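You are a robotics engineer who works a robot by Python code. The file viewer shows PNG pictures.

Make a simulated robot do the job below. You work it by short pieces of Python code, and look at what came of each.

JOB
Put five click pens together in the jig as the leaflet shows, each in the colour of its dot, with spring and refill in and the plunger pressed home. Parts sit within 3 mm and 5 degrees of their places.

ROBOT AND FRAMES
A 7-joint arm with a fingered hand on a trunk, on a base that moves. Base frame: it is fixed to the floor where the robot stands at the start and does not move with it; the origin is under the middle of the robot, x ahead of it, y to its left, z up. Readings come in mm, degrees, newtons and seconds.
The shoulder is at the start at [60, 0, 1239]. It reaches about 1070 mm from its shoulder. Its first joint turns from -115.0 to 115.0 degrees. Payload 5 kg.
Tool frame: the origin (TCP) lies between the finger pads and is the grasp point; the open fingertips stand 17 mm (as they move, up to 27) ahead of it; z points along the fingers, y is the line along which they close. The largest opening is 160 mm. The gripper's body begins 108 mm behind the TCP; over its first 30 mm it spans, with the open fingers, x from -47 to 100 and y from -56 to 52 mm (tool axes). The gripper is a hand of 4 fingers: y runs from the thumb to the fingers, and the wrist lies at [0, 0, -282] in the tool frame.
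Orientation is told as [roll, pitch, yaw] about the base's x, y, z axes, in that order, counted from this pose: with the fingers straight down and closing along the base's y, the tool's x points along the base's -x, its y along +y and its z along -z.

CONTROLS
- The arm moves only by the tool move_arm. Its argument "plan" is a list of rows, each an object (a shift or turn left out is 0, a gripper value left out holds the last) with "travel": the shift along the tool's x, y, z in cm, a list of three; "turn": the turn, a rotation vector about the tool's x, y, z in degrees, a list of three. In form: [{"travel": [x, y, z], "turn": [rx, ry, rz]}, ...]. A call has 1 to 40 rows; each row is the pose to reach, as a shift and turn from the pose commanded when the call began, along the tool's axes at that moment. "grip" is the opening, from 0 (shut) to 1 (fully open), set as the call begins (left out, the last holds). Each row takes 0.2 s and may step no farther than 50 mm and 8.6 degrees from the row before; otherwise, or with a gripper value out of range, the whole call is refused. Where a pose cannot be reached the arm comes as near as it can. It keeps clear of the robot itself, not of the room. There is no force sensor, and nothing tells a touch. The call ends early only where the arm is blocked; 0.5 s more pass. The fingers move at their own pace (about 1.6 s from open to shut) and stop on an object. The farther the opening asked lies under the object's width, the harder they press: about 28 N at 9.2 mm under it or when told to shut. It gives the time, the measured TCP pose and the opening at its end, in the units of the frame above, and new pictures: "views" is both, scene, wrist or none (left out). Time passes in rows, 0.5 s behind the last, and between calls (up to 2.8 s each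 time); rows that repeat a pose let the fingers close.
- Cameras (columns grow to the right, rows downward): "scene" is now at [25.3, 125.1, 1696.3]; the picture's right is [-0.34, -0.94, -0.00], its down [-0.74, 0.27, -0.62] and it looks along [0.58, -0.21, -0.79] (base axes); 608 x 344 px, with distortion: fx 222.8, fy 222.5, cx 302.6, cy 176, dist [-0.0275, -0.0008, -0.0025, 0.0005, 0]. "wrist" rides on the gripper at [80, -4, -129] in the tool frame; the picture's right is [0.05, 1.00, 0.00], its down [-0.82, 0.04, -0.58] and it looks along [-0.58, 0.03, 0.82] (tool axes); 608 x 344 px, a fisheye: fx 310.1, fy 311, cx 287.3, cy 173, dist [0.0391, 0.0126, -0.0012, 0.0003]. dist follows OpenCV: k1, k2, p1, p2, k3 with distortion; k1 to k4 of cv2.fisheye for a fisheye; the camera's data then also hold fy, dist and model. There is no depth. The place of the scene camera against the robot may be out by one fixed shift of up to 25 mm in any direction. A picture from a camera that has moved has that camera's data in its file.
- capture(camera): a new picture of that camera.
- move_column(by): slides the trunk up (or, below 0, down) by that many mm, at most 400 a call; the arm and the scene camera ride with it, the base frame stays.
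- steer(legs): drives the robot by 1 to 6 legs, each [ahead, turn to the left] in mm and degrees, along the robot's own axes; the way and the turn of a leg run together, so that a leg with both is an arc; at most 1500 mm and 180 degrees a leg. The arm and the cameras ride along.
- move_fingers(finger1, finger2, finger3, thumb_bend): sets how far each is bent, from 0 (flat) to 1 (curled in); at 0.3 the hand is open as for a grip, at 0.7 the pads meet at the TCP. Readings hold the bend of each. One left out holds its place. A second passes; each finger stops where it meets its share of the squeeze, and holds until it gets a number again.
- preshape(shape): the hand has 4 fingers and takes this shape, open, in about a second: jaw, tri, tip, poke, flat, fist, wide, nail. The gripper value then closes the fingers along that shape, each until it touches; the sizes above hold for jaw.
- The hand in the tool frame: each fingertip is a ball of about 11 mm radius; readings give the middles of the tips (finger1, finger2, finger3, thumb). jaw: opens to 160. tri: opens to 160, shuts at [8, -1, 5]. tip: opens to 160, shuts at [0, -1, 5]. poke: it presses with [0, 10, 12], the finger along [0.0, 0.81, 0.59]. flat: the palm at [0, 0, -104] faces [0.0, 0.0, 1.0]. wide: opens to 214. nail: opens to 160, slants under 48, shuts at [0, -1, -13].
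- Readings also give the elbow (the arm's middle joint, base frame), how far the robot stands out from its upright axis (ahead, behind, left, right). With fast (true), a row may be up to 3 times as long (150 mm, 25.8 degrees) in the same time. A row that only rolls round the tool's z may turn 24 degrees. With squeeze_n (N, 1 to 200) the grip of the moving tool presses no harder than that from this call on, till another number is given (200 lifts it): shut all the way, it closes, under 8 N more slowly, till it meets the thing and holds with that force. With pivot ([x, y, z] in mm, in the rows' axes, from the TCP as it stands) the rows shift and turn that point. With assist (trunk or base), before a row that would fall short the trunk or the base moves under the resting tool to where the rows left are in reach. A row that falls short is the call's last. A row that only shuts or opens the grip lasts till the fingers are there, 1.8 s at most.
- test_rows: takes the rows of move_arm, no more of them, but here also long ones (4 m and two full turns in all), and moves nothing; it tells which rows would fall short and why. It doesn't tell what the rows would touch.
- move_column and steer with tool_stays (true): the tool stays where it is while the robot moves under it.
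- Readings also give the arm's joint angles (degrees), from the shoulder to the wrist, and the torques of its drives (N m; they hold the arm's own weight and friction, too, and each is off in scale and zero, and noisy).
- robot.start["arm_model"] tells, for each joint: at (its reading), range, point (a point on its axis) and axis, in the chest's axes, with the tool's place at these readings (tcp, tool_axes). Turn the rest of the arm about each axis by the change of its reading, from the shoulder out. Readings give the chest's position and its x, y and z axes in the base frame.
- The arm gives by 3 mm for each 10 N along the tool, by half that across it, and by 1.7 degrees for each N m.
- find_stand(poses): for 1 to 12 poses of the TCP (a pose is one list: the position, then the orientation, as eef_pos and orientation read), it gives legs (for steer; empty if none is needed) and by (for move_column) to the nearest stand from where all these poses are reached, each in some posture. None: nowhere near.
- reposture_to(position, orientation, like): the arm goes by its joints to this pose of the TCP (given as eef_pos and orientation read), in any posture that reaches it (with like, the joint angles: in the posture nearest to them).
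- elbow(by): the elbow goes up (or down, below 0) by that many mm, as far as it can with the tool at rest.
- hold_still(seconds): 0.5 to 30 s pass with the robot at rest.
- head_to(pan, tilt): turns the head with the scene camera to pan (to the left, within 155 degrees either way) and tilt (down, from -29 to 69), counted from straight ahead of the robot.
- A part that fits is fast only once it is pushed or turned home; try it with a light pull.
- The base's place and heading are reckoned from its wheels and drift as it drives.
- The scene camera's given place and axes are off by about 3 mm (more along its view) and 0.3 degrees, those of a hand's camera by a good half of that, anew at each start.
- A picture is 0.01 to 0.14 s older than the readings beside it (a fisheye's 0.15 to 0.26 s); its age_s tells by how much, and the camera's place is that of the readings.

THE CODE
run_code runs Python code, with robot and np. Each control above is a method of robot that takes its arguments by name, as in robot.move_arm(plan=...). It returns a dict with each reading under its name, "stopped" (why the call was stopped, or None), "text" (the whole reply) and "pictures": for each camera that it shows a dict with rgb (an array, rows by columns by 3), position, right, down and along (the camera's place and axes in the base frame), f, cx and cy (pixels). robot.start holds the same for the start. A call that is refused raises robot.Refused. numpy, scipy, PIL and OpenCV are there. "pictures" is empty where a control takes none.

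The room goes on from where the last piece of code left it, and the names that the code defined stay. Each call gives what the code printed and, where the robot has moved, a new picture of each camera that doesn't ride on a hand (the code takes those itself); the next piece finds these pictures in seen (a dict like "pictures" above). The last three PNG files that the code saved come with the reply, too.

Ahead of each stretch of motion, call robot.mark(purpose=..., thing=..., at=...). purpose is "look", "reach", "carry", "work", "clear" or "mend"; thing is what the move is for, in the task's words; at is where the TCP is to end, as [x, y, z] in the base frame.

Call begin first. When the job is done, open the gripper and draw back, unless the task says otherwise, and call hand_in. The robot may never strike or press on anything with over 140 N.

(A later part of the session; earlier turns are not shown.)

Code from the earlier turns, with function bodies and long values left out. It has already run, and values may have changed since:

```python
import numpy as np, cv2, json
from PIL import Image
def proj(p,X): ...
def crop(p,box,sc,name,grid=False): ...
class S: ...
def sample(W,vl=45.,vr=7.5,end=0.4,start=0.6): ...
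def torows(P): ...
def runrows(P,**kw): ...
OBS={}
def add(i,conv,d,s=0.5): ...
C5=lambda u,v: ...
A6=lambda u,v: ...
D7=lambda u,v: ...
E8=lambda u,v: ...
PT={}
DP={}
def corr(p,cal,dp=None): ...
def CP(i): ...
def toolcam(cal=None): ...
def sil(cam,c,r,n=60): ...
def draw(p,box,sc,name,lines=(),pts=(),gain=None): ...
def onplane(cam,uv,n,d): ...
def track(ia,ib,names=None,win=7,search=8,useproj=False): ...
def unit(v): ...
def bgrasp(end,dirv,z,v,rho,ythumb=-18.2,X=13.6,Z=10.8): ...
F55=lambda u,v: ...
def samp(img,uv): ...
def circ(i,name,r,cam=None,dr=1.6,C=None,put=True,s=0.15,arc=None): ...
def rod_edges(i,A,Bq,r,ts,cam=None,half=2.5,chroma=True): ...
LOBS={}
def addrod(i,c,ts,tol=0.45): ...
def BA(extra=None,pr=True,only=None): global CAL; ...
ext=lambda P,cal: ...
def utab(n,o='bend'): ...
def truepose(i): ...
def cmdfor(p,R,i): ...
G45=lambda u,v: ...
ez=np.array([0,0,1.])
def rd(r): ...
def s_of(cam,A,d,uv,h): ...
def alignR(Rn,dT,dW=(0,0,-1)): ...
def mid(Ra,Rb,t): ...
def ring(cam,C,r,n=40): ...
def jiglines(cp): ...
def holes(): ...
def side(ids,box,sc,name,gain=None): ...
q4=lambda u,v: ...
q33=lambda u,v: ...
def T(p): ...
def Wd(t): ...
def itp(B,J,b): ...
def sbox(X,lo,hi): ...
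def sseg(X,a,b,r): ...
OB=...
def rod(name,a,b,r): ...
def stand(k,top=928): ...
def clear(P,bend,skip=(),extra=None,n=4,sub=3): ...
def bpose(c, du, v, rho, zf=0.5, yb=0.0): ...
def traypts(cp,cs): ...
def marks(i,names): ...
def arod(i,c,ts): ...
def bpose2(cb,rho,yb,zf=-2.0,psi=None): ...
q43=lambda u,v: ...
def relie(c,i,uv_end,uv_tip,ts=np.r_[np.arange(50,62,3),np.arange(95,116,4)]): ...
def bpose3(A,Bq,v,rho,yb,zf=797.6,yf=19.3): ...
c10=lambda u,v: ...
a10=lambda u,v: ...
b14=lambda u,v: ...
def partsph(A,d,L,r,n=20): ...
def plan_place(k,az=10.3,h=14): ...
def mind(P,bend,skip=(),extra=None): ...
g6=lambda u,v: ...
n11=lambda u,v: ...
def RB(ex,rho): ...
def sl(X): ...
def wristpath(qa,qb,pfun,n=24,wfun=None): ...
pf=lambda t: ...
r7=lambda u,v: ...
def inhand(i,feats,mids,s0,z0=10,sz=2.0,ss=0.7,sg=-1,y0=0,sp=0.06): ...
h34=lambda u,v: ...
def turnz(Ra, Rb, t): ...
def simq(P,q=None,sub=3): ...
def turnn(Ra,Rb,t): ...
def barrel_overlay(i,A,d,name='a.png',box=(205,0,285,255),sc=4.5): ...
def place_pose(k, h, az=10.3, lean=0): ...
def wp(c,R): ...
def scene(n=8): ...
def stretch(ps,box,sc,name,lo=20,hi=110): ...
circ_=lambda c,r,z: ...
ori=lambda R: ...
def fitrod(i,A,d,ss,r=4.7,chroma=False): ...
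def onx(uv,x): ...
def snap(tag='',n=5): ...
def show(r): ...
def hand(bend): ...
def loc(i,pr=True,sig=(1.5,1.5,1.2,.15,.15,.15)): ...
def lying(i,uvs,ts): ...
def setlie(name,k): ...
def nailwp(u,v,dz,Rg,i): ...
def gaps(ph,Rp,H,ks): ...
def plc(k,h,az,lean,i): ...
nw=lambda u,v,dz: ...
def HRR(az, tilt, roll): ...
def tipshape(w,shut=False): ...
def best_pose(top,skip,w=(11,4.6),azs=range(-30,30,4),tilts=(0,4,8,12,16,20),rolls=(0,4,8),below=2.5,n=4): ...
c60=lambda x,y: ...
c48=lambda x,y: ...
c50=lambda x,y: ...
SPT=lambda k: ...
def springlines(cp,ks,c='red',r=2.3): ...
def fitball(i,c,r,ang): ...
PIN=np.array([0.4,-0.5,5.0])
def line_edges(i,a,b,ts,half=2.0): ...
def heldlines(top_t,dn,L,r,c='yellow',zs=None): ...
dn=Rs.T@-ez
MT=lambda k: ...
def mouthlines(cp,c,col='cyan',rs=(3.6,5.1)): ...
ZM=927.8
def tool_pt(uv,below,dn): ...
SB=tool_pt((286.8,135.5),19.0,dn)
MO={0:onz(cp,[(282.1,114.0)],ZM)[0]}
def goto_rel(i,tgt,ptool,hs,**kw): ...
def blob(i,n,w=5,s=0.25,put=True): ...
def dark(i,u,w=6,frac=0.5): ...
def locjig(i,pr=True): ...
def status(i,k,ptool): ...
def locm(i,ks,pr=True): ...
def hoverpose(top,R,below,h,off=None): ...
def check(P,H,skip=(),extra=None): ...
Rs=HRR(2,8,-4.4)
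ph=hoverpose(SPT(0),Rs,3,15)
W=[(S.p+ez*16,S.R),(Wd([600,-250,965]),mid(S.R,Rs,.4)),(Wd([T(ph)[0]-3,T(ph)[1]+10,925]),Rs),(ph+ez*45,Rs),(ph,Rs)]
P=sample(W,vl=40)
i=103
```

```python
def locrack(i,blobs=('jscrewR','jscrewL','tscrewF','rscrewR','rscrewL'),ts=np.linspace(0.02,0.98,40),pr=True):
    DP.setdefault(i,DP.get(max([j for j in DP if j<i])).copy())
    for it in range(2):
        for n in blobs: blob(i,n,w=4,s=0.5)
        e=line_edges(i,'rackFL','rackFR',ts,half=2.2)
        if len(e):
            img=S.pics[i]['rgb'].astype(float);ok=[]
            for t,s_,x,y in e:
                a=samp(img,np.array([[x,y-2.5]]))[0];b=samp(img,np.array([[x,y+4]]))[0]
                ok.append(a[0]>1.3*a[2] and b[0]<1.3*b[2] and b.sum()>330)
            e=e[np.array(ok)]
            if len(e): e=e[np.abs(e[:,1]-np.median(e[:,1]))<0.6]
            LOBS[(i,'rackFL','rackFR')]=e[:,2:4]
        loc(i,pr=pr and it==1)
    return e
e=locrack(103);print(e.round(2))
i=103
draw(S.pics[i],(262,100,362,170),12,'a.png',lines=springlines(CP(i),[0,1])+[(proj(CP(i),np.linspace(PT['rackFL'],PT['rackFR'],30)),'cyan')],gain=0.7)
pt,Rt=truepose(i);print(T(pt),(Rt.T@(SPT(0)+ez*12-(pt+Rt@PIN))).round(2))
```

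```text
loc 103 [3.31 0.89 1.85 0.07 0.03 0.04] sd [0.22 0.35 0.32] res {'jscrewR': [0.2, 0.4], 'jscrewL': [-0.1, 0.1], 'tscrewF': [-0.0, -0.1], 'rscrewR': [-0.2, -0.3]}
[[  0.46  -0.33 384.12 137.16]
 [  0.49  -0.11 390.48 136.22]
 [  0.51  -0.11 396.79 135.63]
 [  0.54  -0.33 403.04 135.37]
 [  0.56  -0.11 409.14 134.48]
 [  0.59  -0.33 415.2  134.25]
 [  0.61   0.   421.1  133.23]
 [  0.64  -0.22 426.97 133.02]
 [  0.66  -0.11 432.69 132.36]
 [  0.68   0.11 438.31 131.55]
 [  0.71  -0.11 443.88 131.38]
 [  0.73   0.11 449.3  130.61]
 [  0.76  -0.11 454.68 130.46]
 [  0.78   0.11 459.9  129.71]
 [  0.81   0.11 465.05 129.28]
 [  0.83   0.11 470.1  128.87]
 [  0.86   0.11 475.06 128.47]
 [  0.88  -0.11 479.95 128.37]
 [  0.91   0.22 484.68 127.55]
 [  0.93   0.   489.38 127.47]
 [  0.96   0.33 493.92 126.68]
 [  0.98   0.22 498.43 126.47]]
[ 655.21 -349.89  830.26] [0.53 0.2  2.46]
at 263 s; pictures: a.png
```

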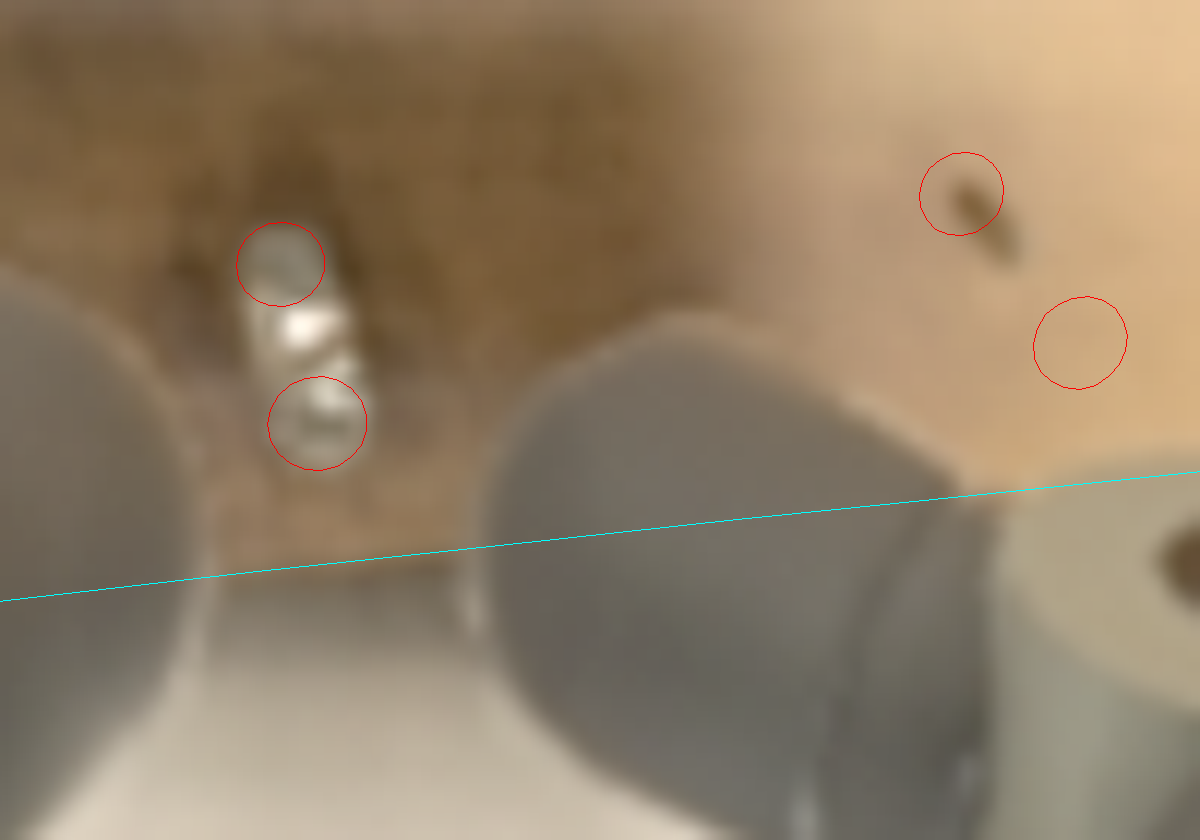

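```python
def pinstat(i,top,below):
    pt,Rt=truepose(i);d=top-ez*below-(pt+Rt@PIN);print('pinch above wanted %.1f'%(-d[2]),'needed shift tool',(Rt.T@(d*[1,1,0])).round(2))
P=goto_rel(103,SPT(0)-ez*3,PIN,[8,2,0])
runrows(P);rd(robot.hold_still(seconds=0.5));snap('at sp0');i=S.i;e=locrack(i);pinstat(i,SPT(0),3)
draw(S.pics[i],(262,110,322,170),14,'a.png',lines=springlines(CP(i),[0])+heldlines(PIN-dn*3,dn,23.5,2.3),gain=0.7)
```

```text
t 263.8 stop None T [ 654.3 -349.2  809.9] w 9.9 q [41.2, 69.8, 34.3, 79.1, -67.5, 45.1, 91.3] chest 1240.2
   err [-1.5  0.4  1.9] [0.24 0.09 0.12]
t 264.3 stop None T [ 654.2 -349.5  810.4] w 9.9 q [41.2, 69.8, 34.3, 79.2, -67.5, 45.1, 91.4] chest 1240.2
   err [-1.6  0.1  2.4] [0.14 0.08 0.1 ]
   tips [[30.1, 123.4, -12.4], [0.0, 15.9, 5.9], [-29.7, 121.5, -11.4], [0.3, -18.3, 4.0]] [0.02, 0.67, 0.03, 0.68] tq [0.86, -30.3, 7.34, -7.43, -0.2, -0.4, 0.17]
pic 104 at sp0
loc 104 [ 4.65 -0.33  2.54 -0.18 -0.02  0.02] sd [0.27 0.37 0.49] res {'jscrewR': [0.3, -2.6], 'jscrewL': [-0.1, 0.0], 'tscrewF': [0.3, 0.9], 'rscrewR': [2.1, 5.1], 'rscrewL': [-9.1, -9.7]}
pinch above wanted 1.3 needed shift tool [-1.76  0.13 -0.23]
at 264 s; pictures: scene, a.png
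```

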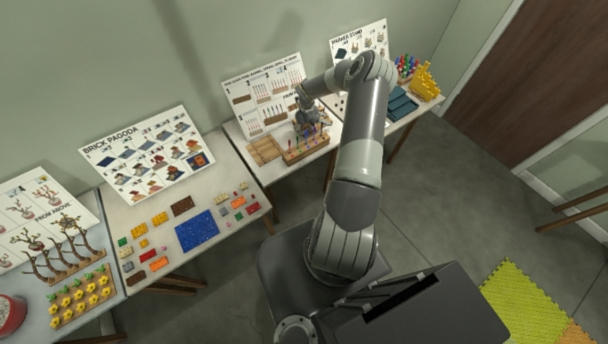

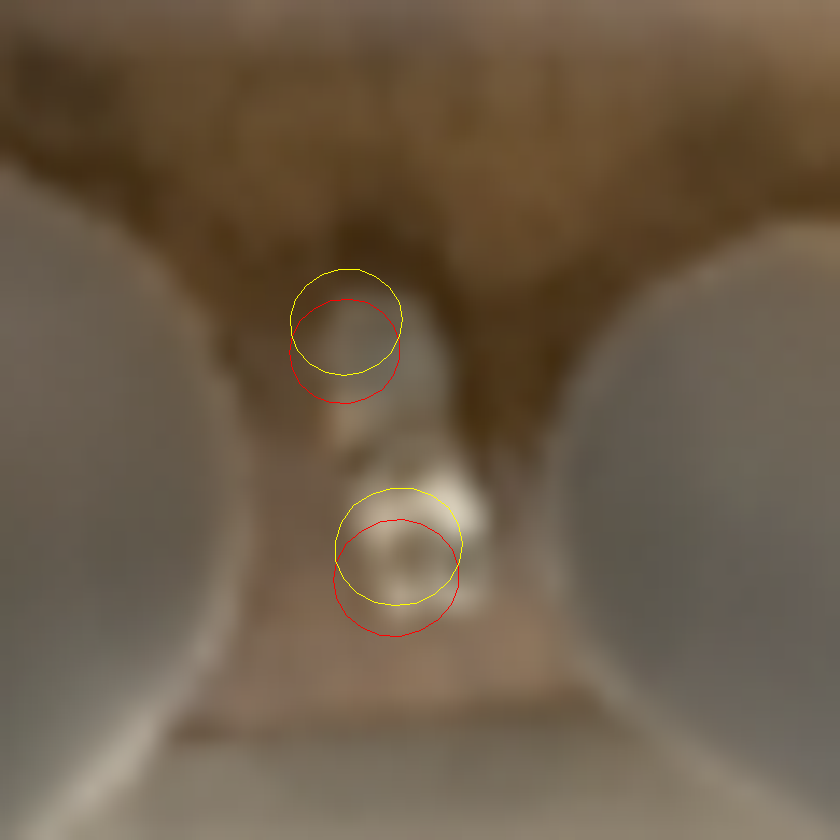

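```python
i=104
for n in ('rscrewR','rscrewL','jscrewR'): OBS.pop((i,n),None)
DP[i]=DP[103].copy();loc(i);pinstat(i,SPT(0),3)
r=runrows([(S.p,S.R)],grip=0,squeeze_n=4);rd(robot.hold_still(seconds=0.5));snap('sp0 shut');i=S.i;DP[i]=DP[i-1].copy()
side([96,104,105],(268,115,312,165),9,'a.png',gain=0.7)
```

```text
loc 104 [2.81 1.4  0.35 0.05 0.03 0.04] sd [0.59 0.88 0.76] res {'jscrewL': [-0.3, 0.2], 'tscrewF': [0.2, -0.0]}
pinch above wanted -0.9 needed shift tool [-0.01  1.94  0.14]
t 265.2 stop None T [ 654.2 -349.5  810.4] w 0.2 q [41.3, 69.8, 34.3, 79.2, -67.5, 45.1, 91.4] chest 1240.2
   err [-1.6  0.1  2.4] [0.14 0.08 0.1 ]
t 265.7 stop None T [ 654.2 -349.5  810.3] w 0.2 q [41.3, 69.8, 34.3, 79.2, -67.5, 45.1, 91.4] chest 1240.2
   err [-1.6  0.1  2.3] [0.14 0.08 0.1 ]
   tips [[30.0, 114.5, -5.3], [-0.4, 9.9, 5.6], [-29.8, 109.0, -2.8], [-0.2, -13.1, 3.7]] [0.11, 0.7, 0.15, 0.7] tq [0.22, -29.35, 7.54, -7.21, -0.21, -0.4, 0.12]
pic 105 sp0 shut
at 266 s; pictures: scene, a.png
```

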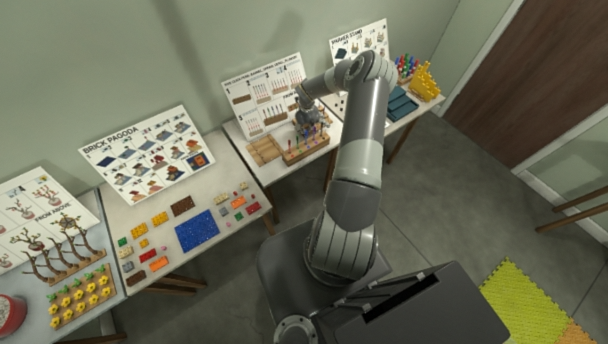

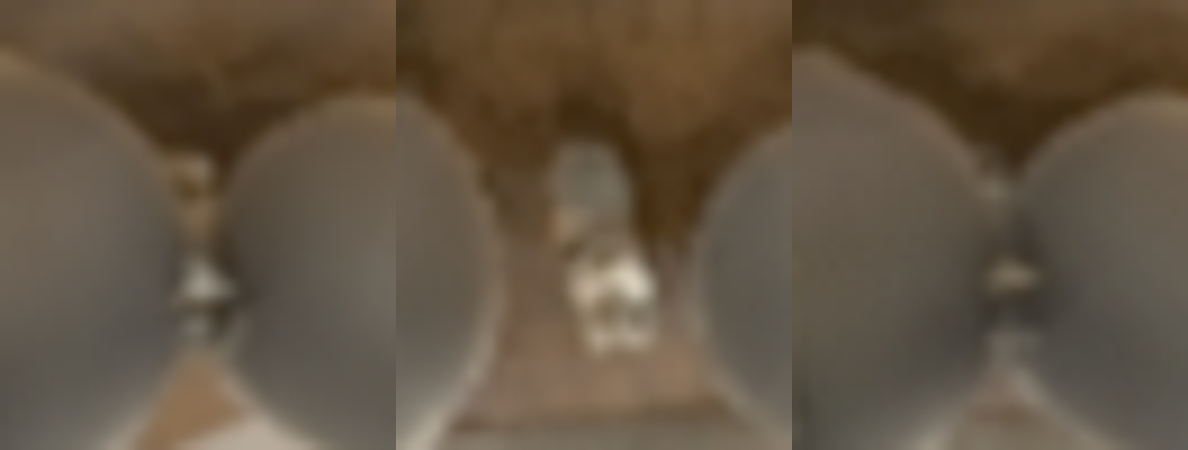

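```python
dn=Rs.T@(-ez)
tp=tool_pt((291.9,149.6),-3.6,dn);SBn=tool_pt((289.1,134.3),19.9,dn);print(tp,SBn,SB)
OB.pop('sp0',None)
def carrypath(k,Rn,endt,h,lift=30,off=np.array([1.5,-1.0,4.0]),ztop=None):
    pe=MO[k]+ez*h-Rn@endt-off;a=T(S.p);b=T(pe);zt=b[2]+14 if ztop is None else ztop
    W=[(S.p+ez*lift*.5,S.R),(S.p+ez*lift,S.R),(Wd([a[0]-4,a[1]+(b[1]-a[1])*.15,max(a[2]+lift+10,zt-45)]),mid(S.R,Rn,.3)),(Wd([a[0]*.5+b[0]*.5,a[1]*.4+b[1]*.6,zt+3]),mid(S.R,Rn,.75)),(pe+ez*(zt-b[2])*.8+(S.p-pe)*[1,1,0]*0.04,Rn),(pe,Rn)]
    return W,pe
SB=SBn*0.6+SB*0.4
Rn=HRR(-6,8,-4.4)
W,pe=carrypath(1,Rn,SB,5)
P=[(S.p+ez*5,S.R),(S.p+ez*14,S.R)];p0=S.p.copy();S.p=P[-1][0];P+=sample(W[1:],vl=40,start=0.5);S.p=p0
ex=np.c_[np.linspace(SB-dn*23,SB,6),np.full(6,2.3)]
check(P,tipshape(3,True),extra=ex);print([T(p).round() for p,R in P])
```

```text
[0.63 0.69 1.48] [-3.17 -0.42 24.66] [-3.45 -1.72 23.61]
q range [ 41.  42.  35.  80. -67.  43.  89.] [ 46.  69.  41. 112. -62.  53. 114.] max step [1.  5.  1.4 7.1 1.3 3.4 6.9]
10 rows; nearest: [(-2.2, 'rack1', 'part', 0), (0.1, 'bar1', 'part', 9), (3.8, 'table', 'part', 0), (7.6, 'sp3', 'f1tip', 0)]
every row is in reach
[array([ 656., -350.,  813.]), array([ 656., -350.,  822.]), array([ 656., -350.,  847.]), array([ 655., -344.,  883.]), array([ 652., -333.,  920.]), array([ 639., -314.,  950.]), array([ 618., -288.,  969.]), array([ 592., -261.,  969.]), array([ 573., -242.,  966.]), array([ 566., -233.,  953.])]
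at 266 s; pictures: scene
```

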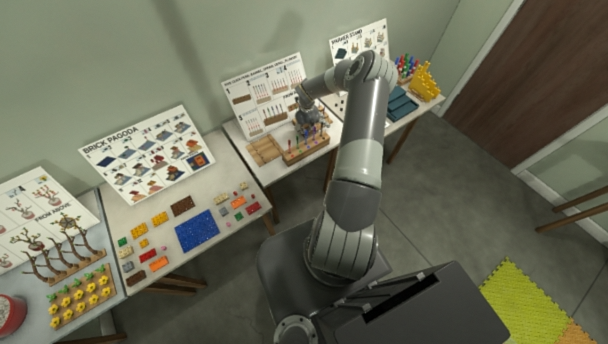

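```python
robot.mark(purpose='carry',thing='spring into the green barrel',at=(pe-ez*14).tolist())
runrows(P);rd(robot.hold_still(seconds=0.5));snap('spring over green');i=S.i;DP[i]=np.array([1.8,0.3,1.3,0,0,0.]);locjig(i,False);locm(i,(2,3));sb=status(i,1,SB)
def viewmouth(i,k,end,Ln=23.5,r=2.3,box=(268,105,312,160),sc=16,name='a.png'):
    cp=CP(i);pt,Rt=truepose(i);sb=pt+Rt@end;d=Rt.T@(-ez)
    L=heldlines(end-d*Ln,d,Ln,r)+mouthlines(cp,MO[k],rs=(3.4,4.8))+mouthlines(cp,sb*[1,1,0]+ez*ZM,'magenta',rs=(3.4,))
    a=draw(S.pics[i],box,sc,name,lines=L,gain=0.6);b=draw(S.pics[i],box,sc,name,gain=0.6)
    o=Image.new('RGB',(a.width*2,a.height));o.paste(a,(0,0));o.paste(b,(a.width,0));o.save(name)
viewmouth(i,1,SB,sc=14)
crop(S.pics[i],(0,0,608,344),2,'b.png')
```

```text
t 268.2 stop None T [ 559.7 -232.6  952.6] w 0.2 q [44.9, 41.9, 40.1, 112.2, -64.3, 42.4, 114.9] chest 1239.1
   err [-5.9 -0.6 -0.7] [0.17 0.26 0.1 ]
t 268.7 stop None T [ 559.8 -232.6  952.4] w 0.2 q [44.9, 42.0, 40.2, 112.2, -64.2, 42.5, 114.7] chest 1239.1
   err [-5.8 -0.6 -0.9] [0.17 0.26 0.1 ]
   tips [[30.2, 107.3, -0.4], [-0.2, 9.0, 5.8], [-30.4, 105.9, -0.7], [-0.4, -11.7, 4.2]] [0.18, 0.7, 0.18, 0.7] tq [0.43, -21.24, 5.77, -8.39, -0.22, -0.24, 0.01]
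pic 106 spring over green
loc 106 [ 1.78  0.05  0.17  0.12 -0.13  0.04] sd [0.19 0.21 0.27] res {'jscrewL': [-0.0, -0.2], 'jscrewR': [-0.1, 0.2], 'tscrewF': [-0.2, 0.2], 'd2': [0.2, -0.2], 'd3': [0.2, -0.2], 'm2': [0.1, 0.1], 'm3': [-0.3, 0.1]}
end above mouth 1.0 needed shift tool [4.68 0.27 0.67]
at 269 s; pictures: scene, a.png, b.png
```

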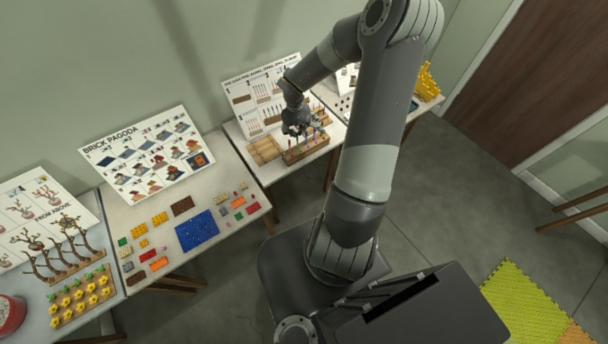

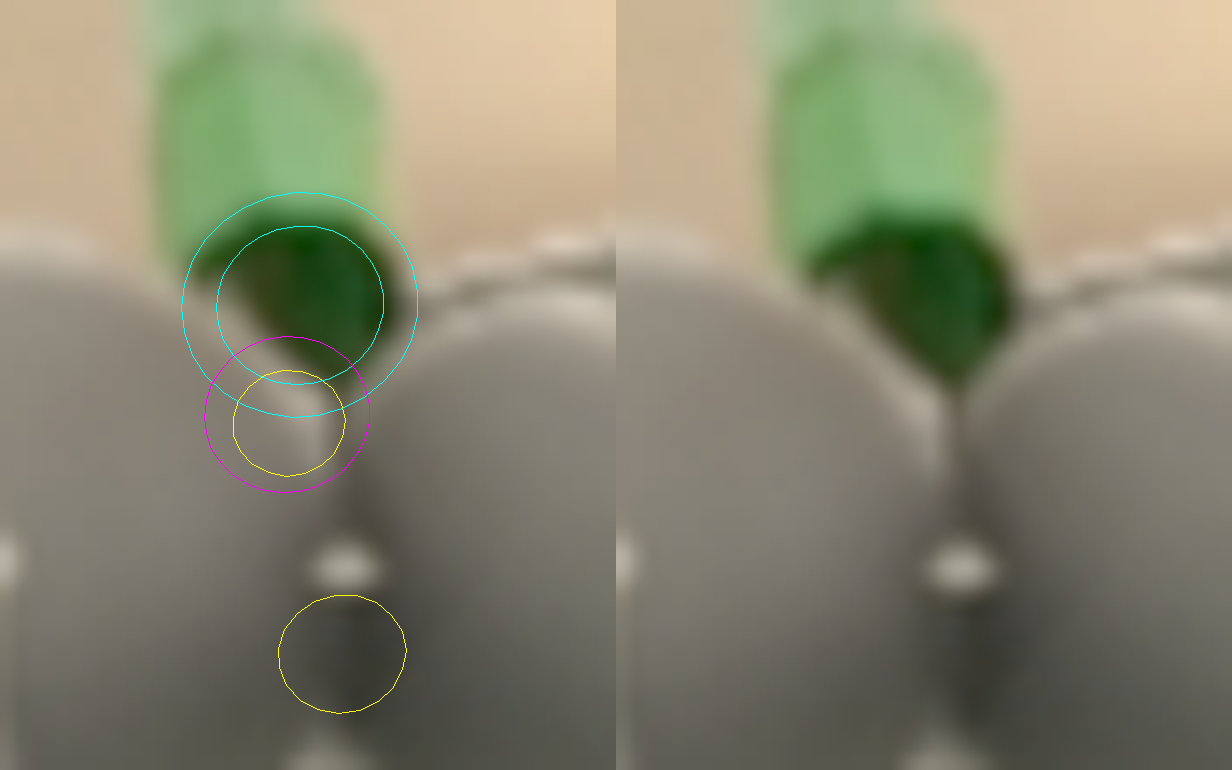

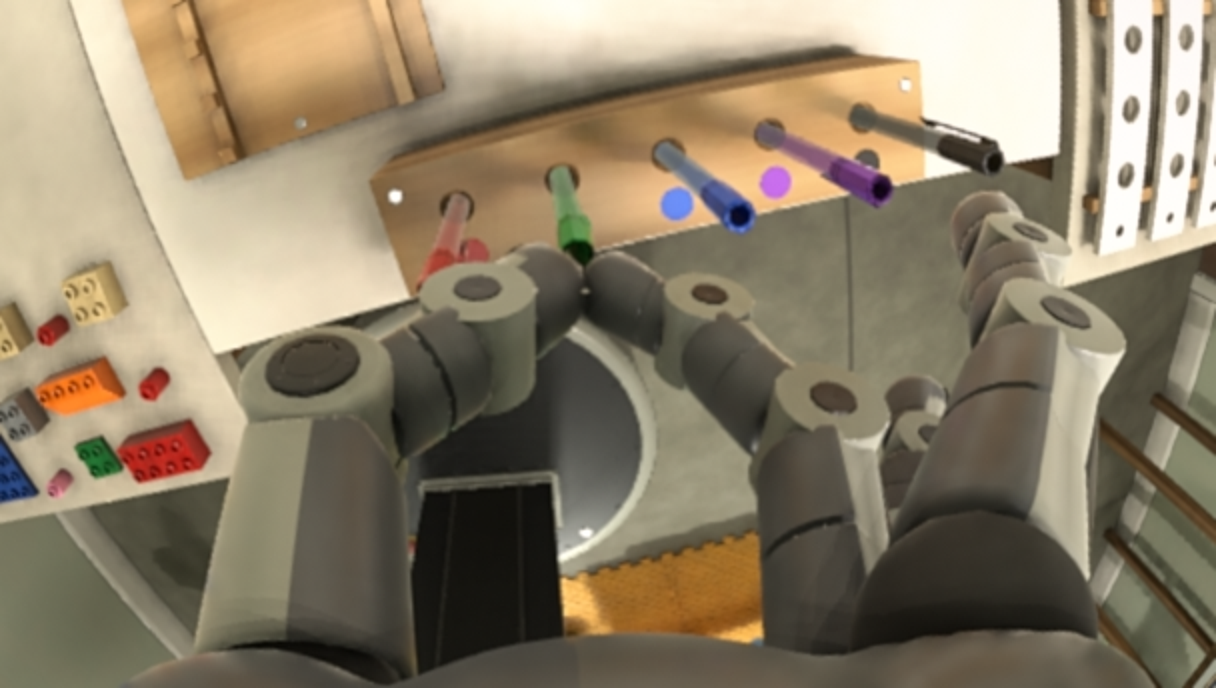

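```python
print(S.last['text'][:1500])
def hi(ids,box,sc,name,lo=20,hi_=150):
    ims=[]
    for j in ids:
        a=np.clip((S.pics[j]['rgb'].astype(float)-lo)/(hi_-lo),0,1)*255;ims.append(crop(a.astype(np.uint8),box,sc,name))
    o=Image.new('RGB',(sum(m.width for m in ims),ims[0].height));x=0
    for m in ims:o.paste(m,(x,0));x+=m.width
    o.save(name)
hi([97,98,101,105,106],(280,124,304,164),11,'a.png')
for j in (96,97,98,99,100,101,105,106): print(j,S.pics[j]['tips'][1],S.pics[j]['tips'][3],(S.pics[j]['eef']-S.pics[j]['cmd'][0]).round(1))
```

```text
time: 268.7
eef_pos: [593.2, -131.4, 952.4]
orientation: [4.3, 7.7, 174.7]
gripper_width: 0.2
shape: tip
bend: [0.18, 0.7, 0.18, 0.7]
fingertips: [[30.2, 107.3, -0.4], [-0.2, 9.0, 5.8], [-30.4, 105.9, -0.7], [-0.4, -11.7, 4.2]]
joint angles: [44.9, 42.0, 40.2, 112.2, -64.2, 42.5, 114.7]
joint torques: [0.43, -21.24, 5.77, -8.39, -0.22, -0.24, 0.01]
elbow: [284.3, -182.3, 1505.6]
trunk travel left (down, up): [-849.0, 141.0]
robot x, y, heading: [9.9, -0.1, 0.3]
stands out: [673.0, 302.0, 345.0, 345.0]
chest position: [8.0, -0.6, 1239.1]
chest axes: [[1.0, 0.0029, 0.0], [-0.0029, 1.0, 0.0], [0.0, 0.0, 1.0]]
head pan, tilt: [-25.0, 59.9]
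96 [0.3, 9.6, 6.8] [-0.6, -13.0, 3.7] [1.3 0.5 0.4]
97 [-0.6, 10.2, 6.1] [-0.6, -13.0, 3.7] [-0.1 -0.6  2.1]
98 [-0.6, 10.2, 6.1] [-0.6, -13.0, 3.7] [-1.5 -0.7  3.1]
99 [-0.6, 10.2, 6.1] [-0.6, -13.0, 3.7] [ 0.3 -1.2  3.3]
100 [-0.6, 10.2, 6.1] [-0.6, -13.0, 3.7] [ 0.4 -1.7  3.2]
101 [-0.6, 10.2, 6.1] [-0.6, -13.0, 3.7] [ 0.1 -0.8  3.2]
105 [-0.4, 9.9, 5.6] [-0.2, -13.1, 3.7] [-1.6  0.1  2.3]
106 [-0.2, 9.0, 5.8] [-0.4, -11.7, 4.2] [-5.8 -0.6 -0.9]
at 269 s; pictures: a.png
```

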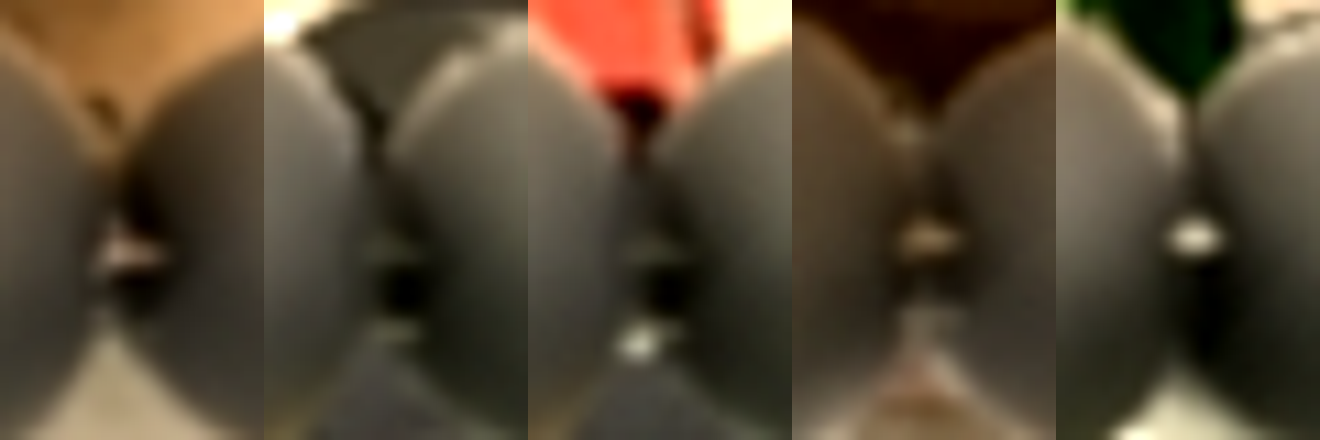

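```python
for j,p in enumerate(S.pics):
    if 'tips' in p and p['tips'][1][1]<12: print(j,p['tag'],p['tips'][1],p['tips'][3])
for j in (97,98,101,105,106):
    a=fitball(j,[0,10,6],11,np.linspace(70,170,14));b=fitball(j,[0,-13,4],11,np.linspace(10,110,14));print(j,a[0].round(2),round(a[1],1),b[0].round(2),round(b[1],1))
pp=snap('again',n=16);DP[S.i]=DP[106].copy()
side([101,105,107],(240,110,345,185),4,'b.png',gain=0.7)
hi([107],(276,120,308,166),20,'a.png',30,170)
```

```text
20 black lifted [0.0, 10.1, 2.6] [0.0, -13.3, 4.3]
21 black missed [0.0, 10.1, 2.6] [0.0, -13.3, 4.3]
30 hover dropped [0.4, 2.1, 1.7] [0.2, -34.9, 4.6]
31 hover dropped rest [0.4, 2.1, 1.7] [0.2, -34.9, 4.6]
32 scoop shape [-0.2, -9.6, -10.0] [0.0, -36.0, -1.1]
33 scoop shape [-0.2, -9.6, -10.0] [-0.4, -32.6, -4.8]
34 scoop shape [-0.2, -9.6, -10.0] [-0.5, -61.2, 0.2]
35 scoop shape [-0.3, -11.9, -14.2] [0.0, -55.7, 0.9]
36 scoop shape [-0.3, -11.9, -14.2] [0.0, -46.7, -0.6]
37 dropped low hover [-0.3, -11.9, -14.2] [0.7, -39.3, -5.5]
38 dropped low hover [-0.3, -11.9, -14.2] [0.0, -48.7, -1.5]
39 around dropped [-0.3, -11.9, -14.2] [-0.1, -44.0, -4.1]
40 dropped closed [-0.7, -10.9, -13.5] [0.3, -39.7, -3.9]
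41 dropped lifted [0.1, -11.0, -13.0] [-0.7, -37.6, -3.9]
42 black over front slot [0.1, -11.0, -13.0] [-0.7, -37.6, -3.9]
43 black laid [-0.3, -12.2, -14.6] [-0.5, -50.2, -2.1]
44 hover black 2 [-0.3, -12.2, -14.6] [-0.2, -49.3, -2.3]
45 black closed 3 [-0.3, -12.2, -14.6] [0.0, -40.1, -2.2]
46 black closed 3b [-0.1, -11.6, -13.4] [0.0, -40.1, -2.2]
47 black lifted 3 [-0.6, -12.3, -13.2] [-0.3, -39.0, -2.1]
48 black over hole 2 [-0.6, -12.3, -13.2] [-0.5, -34.0, -2.3]
56 nail shut [-0.3, 9.9, -12.8] [0.2, -16.2, -15.3]
57 nail lifted [-0.3, 9.5, -12.4] [-0.4, -15.0, -14.9]
58 nail lifted rest [-0.8, 10.0, -12.3] [-0.1, -14.7, -14.0]
59 nail trunk up [-0.8, 10.0, -12.3] [-0.1, -14.7, -14.0]
60 nail upright [-0.2, 9.0, -12.2] [-0.1, -14.7, -14.0]
61 back at table [-0.2, 9.0, -12.2] [-0.1, -14.7, -14.0]
62 black at hole [0.0, 10.3, -11.9] [-0.1, -14.7, -14.0]
63 black in [0.0, 10.3, -11.9] [-0.1, -14.7, -14.0]
70 red shut [0.1, 10.4, -12.3] [0.6, -14.5, -14.8]
71 red lifted [0.1, 10.4, -12.3] [-0.3, -15.1, -13.9]
72 red at hole [0.0, 9.4, -11.8] [-0.3, -15.1, -13.9]
73 red in [0.0, 9.4, -11.8] [-0.3, -15.1, -13.9]
77 purple shut [0.3, 9.9, -11.8] [0.4, -14.8, -14.4]
78 purple lifted [-0.1, 10.0, -10.7] [0.4, -14.8, -14.4]
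79 purple at hole [-0.1, 10.0, -10.7] [-0.4, -13.3, -15.3]
80 purple in [-0.1, 10.0, -10.7] [-0.4, -13.3, -15.3]
84 green shut [-0.6, 11.0, -11.8] [0.7, -15.0, -13.9]
85 green lifted [-0.6, 11.0, -11.8] [0.7, -15.0, -13.9]
86 green at hole [-0.6, 11.0, -11.8] [-0.1, -13.3, -14.5]
87 green in [-0.6, 11.0, -11.8] [-0.1, -13.3, -14.5]
96 spring1 shut [0.3, 9.6, 6.8] [-0.6, -13.0, 3.7]
97 spring1 lifted [-0.6, 10.2, 6.1] [-0.6, -13.0, 3.7]
98 spring over red [-0.6, 10.2, 6.1] [-0.6, -13.0, 3.7]
99 spring at red [-0.6, 10.2, 6.1] [-0.6, -13.0, 3.7]
100 spring at red 2 [-0.6, 10.2, 6.1] [-0.6, -13.0, 3.7]
101 spring in red [-0.6, 10.2, 6.1] [-0.6, -13.0, 3.7]
105 sp0 shut [-0.4, 9.9, 5.6] [-0.2, -13.1, 3.7]
106 spring over green [-0.2, 9.0, 5.8] [-0.4, -11.7, 4.2]
97 [ 7.13 15.54  6.  ] 18.4 [ -1.36 -12.16   4.  ] 11.0
98 [-0.61 12.23  6.  ] 11.0 [ -1.72 -11.98   4.  ] 10.9
101 [ 1.28 10.68  6.  ] 11.0 [ -3.09 -10.26   4.  ] 9.0
105 [2.1 9.3 6. ] 11.0 [ -0.8  -12.26   4.  ] 11.8
106 [-0.43 11.23  6.  ] 11.0 [ -1.73 -11.79   4.  ] 11.0
pic 107 again
at 269 s; pictures: b.png, a.png
```

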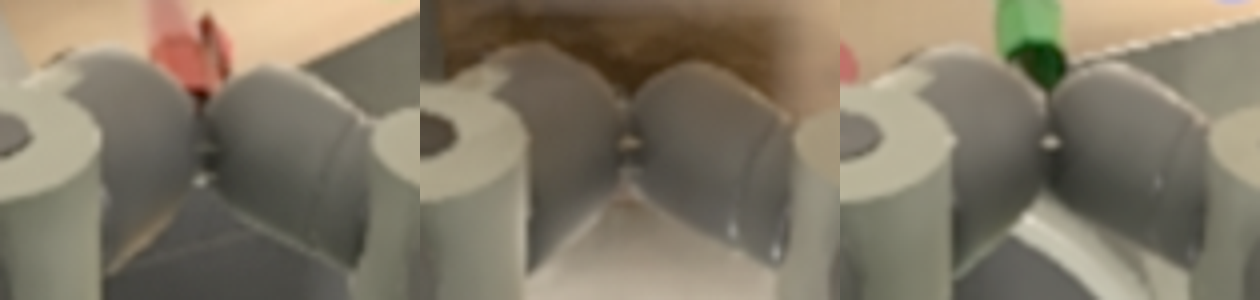

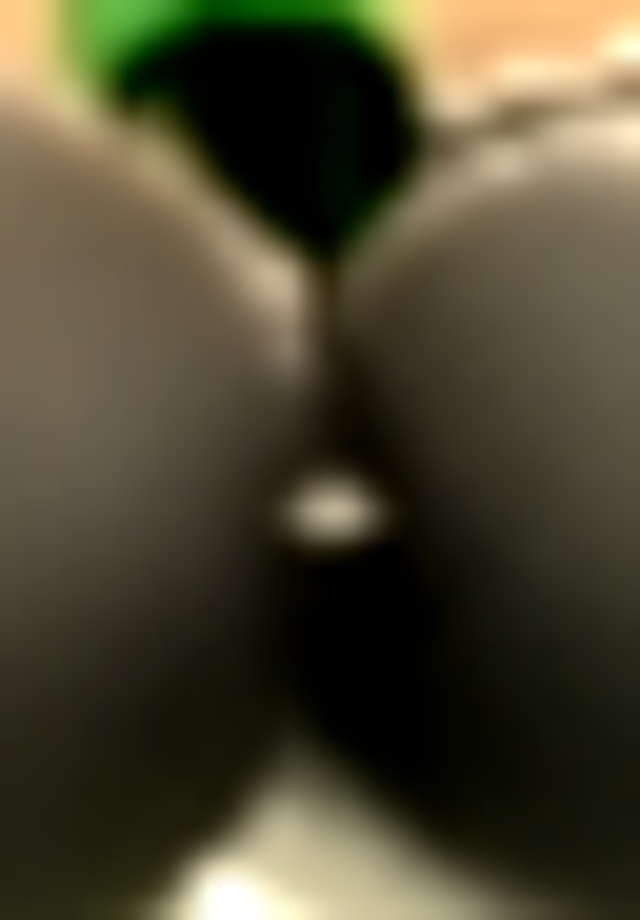

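```python
hi([21,97,105,107],(272,120,312,170),8,'a.png',20,170)
ps=scene(12);crop(ps['avg'].astype(np.uint8),(250,90,370,180),9,'b.png')
```

```text
at 269 s; pictures: a.png, b.png
```

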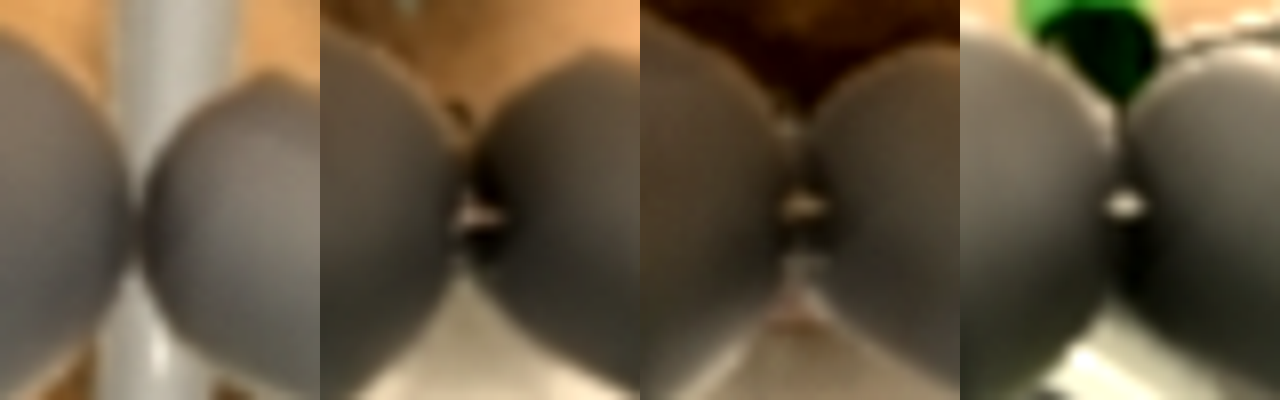

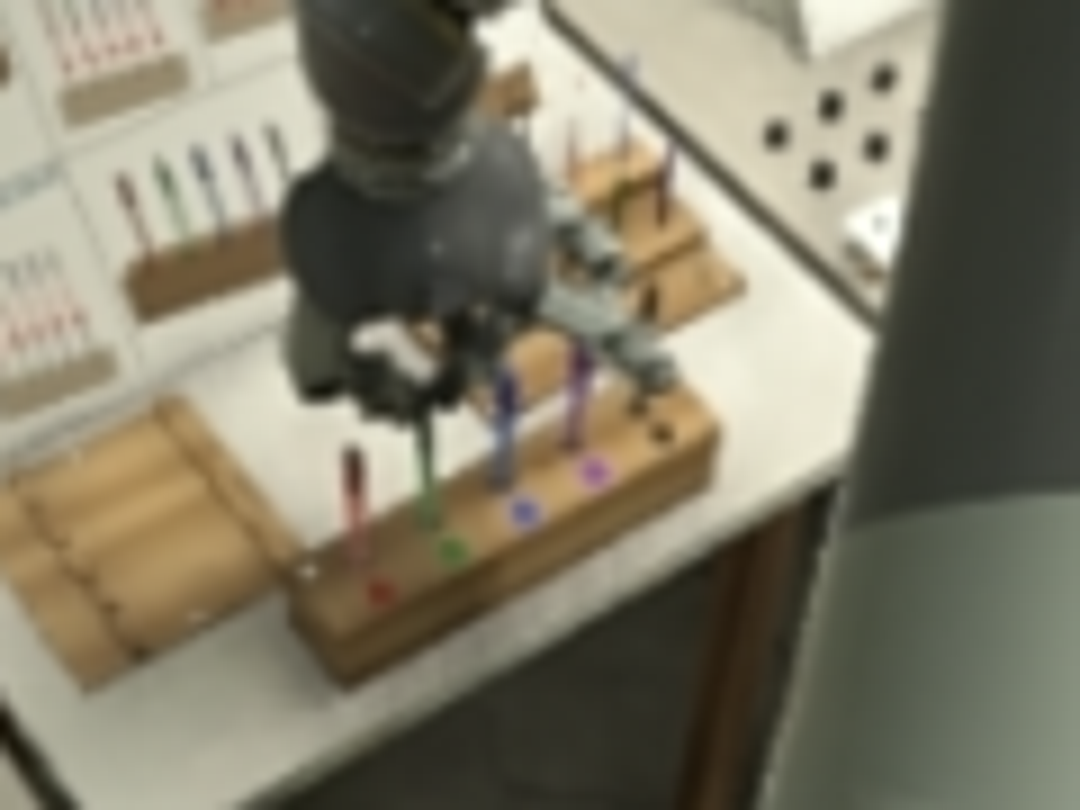

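```python
i=106
P=goto_rel(i,MO[1],SB,[2.8]);P=[(S.p+ez*1.8+(P[0][0]-S.p)*[1,1,0]*0.3,S.R)]+P
runrows(P);rd(robot.hold_still(seconds=0.5));snap('spring over green 2');i=S.i;locjig(i,False);locm(i,(2,3));sb=status(i,1,SB);viewmouth(i,1,SB,sc=14)
```

```text
t 269.5 stop None T [ 567.1 -233.9  955.8] w 0.2 q [44.8, 42.2, 40.4, 111.0, -63.7, 43.5, 113.5] chest 1239.1
   err [-3.1  0.2  0.7] [0.27 0.35 0.12]
t 270.0 stop None T [ 567.1 -233.9  956. ] w 0.2 q [44.8, 42.2, 40.4, 111.1, -63.8, 43.4, 113.6] chest 1239.1
   err [-3.1  0.2  0.9] [0.18 0.36 0.1 ]
   tips [[30.2, 107.3, -0.4], [-0.2, 9.0, 5.8], [-30.4, 105.9, -0.7], [-0.4, -11.7, 4.2]] [0.18, 0.7, 0.18, 0.7] tq [0.47, -21.46, 6.61, -7.2, -0.22, -0.31, 0.07]
pic 108 spring over green 2
loc 108 [ 1.33 -0.63  1.91  0.03  0.03 -0.02] sd [0.21 0.22 0.28] res {'jscrewL': [-0.2, -0.2], 'jscrewR': [-0.1, 0.1], 'tscrewF': [0.0, 0.3], 'd3': [0.2, -0.2], 'm2': [-0.1, -0.2], 'm3': [0.2, 0.3]}
end above mouth 4.7 needed shift tool [-1.16 -0.15 -0.17]
at 270 s; pictures: scene, a.png
```

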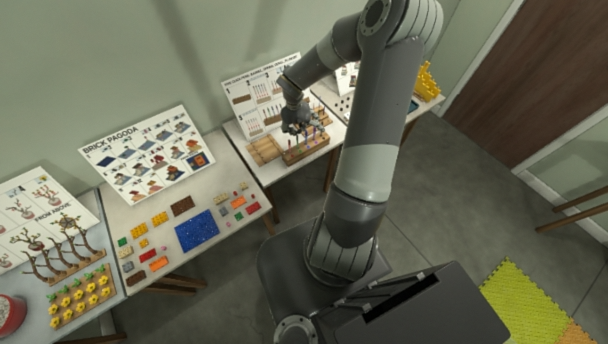

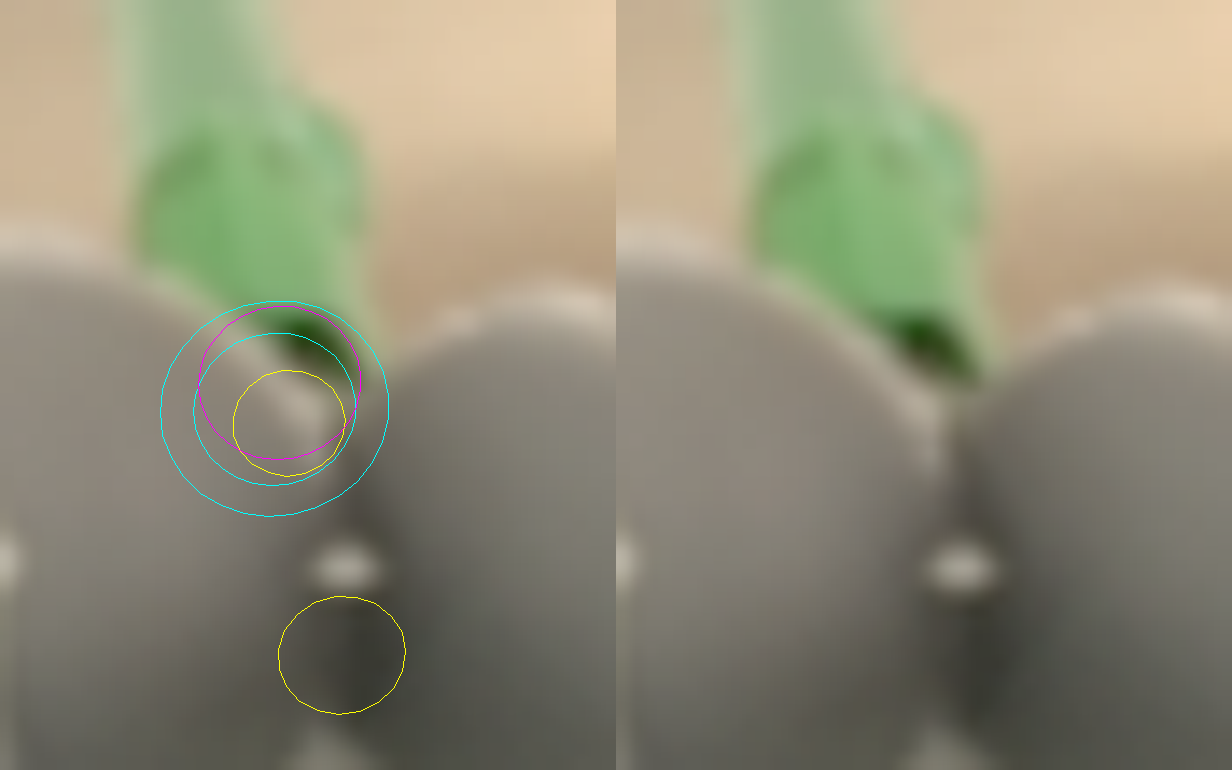

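```python
i=108
P=goto_rel(i,MO[1],SB,[1.8]);d=P[0][0]-S.p;P=[(S.p+d*[.5,.5,1],S.R)]
runrows(P);rd(robot.hold_still(seconds=0.5));snap('spring over green 3');i=S.i;locjig(i,False);locm(i,(2,3));sb=status(i,1,SB);viewmouth(i,1,SB,sc=14)
```

```text
t 270.6 stop None T [ 566.2 -235.   953.2] w 0.2 q [44.6, 42.4, 40.1, 111.0, -63.9, 43.2, 113.8] chest 1239.1
   err [-3.2 -1.2  1. ] [0.27 0.25 0.12]
t 271.1 stop None T [ 566.4 -235.1  952.8] w 0.2 q [44.6, 42.5, 40.1, 111.0, -63.9, 43.2, 113.9] chest 1239.1
   err [-3.  -1.2  0.6] [0.27 0.25 0.12]
   tips [[30.2, 107.3, -0.4], [-0.2, 9.0, 5.8], [-30.4, 105.9, -0.7], [-0.4, -11.7, 4.2]] [0.18, 0.7, 0.18, 0.7] tq [0.41, -20.83, 5.66, -7.13, -0.41, -0.22, 0.1]
pic 109 spring over green 3
loc 109 [ 1.06  1.38  2.01  0.16 -0.1   0.03] sd [0.2  0.21 0.27] res {'jscrewL': [-0.0, -0.2], 'jscrewR': [-0.0, 0.2], 'tscrewF': [-0.3, 0.4], 'd2': [0.1, -0.3], 'd3': [0.1, -0.2], 'm2': [-0.0, -0.1], 'm3': [-0.0, 0.3]}
end above mouth 2.1 needed shift tool [-1.47 -0.15 -0.21]
at 271 s; pictures: scene, a.png
```

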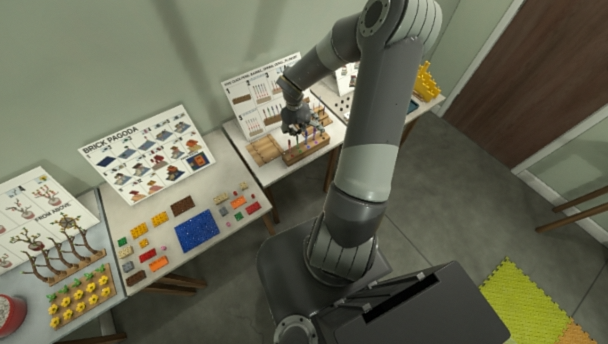

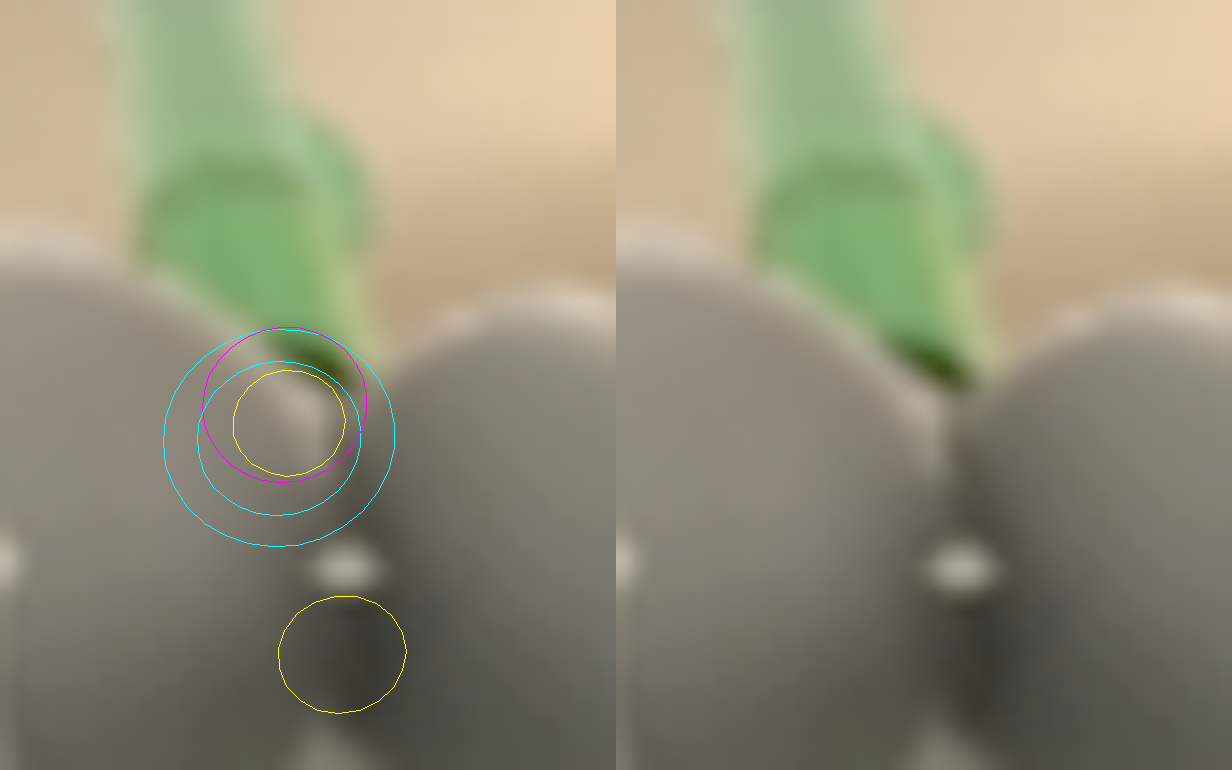

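```python
i=109
P=goto_rel(i,MO[1],SB,[1.4])
runrows(P);rd(robot.hold_still(seconds=0.5));snap('spring over green 4');i=S.i;locjig(i,False);locm(i,(2,3));sb=status(i,1,SB);viewmouth(i,1,SB,sc=14)
```

```text
t 271.5 stop None T [ 566.2 -234.3  952.7] w 0.2 q [44.6, 42.4, 40.1, 111.1, -64.0, 43.0, 114.0] chest 1239.1
   err [-1.8 -0.8  1.2] [0.17 0.26 0.1 ]
t 272.0 stop None T [ 566.2 -234.4  952.7] w 0.2 q [44.6, 42.4, 40.1, 111.1, -64.0, 43.1, 114.0] chest 1239.1
   err [-1.8 -0.9  1.2] [0.17 0.26 0.1 ]
   tips [[30.2, 107.3, -0.4], [-0.2, 9.0, 5.8], [-30.4, 105.9, -0.7], [-0.4, -11.7, 4.2]] [0.18, 0.7, 0.18, 0.7] tq [0.37, -21.1, 5.63, -8.31, -0.35, -0.23, 0.05]
pic 110 spring over green 4
loc 110 [ 1.72  0.83  1.22  0.18 -0.17  0.06] sd [0.21 0.22 0.29] res {'jscrewL': [0.2, -0.1], 'jscrewR': [-0.1, 0.1], 'tscrewF': [-0.5, 0.1], 'd2': [0.2, -0.1], 'd3': [0.1, -0.2], 'm2': [-0.0, -0.0], 'm3': [-0.1, 0.2]}
end above mouth 2.1 needed shift tool [-0.91  0.15 -0.11]
at 272 s; pictures: scene, a.png
```

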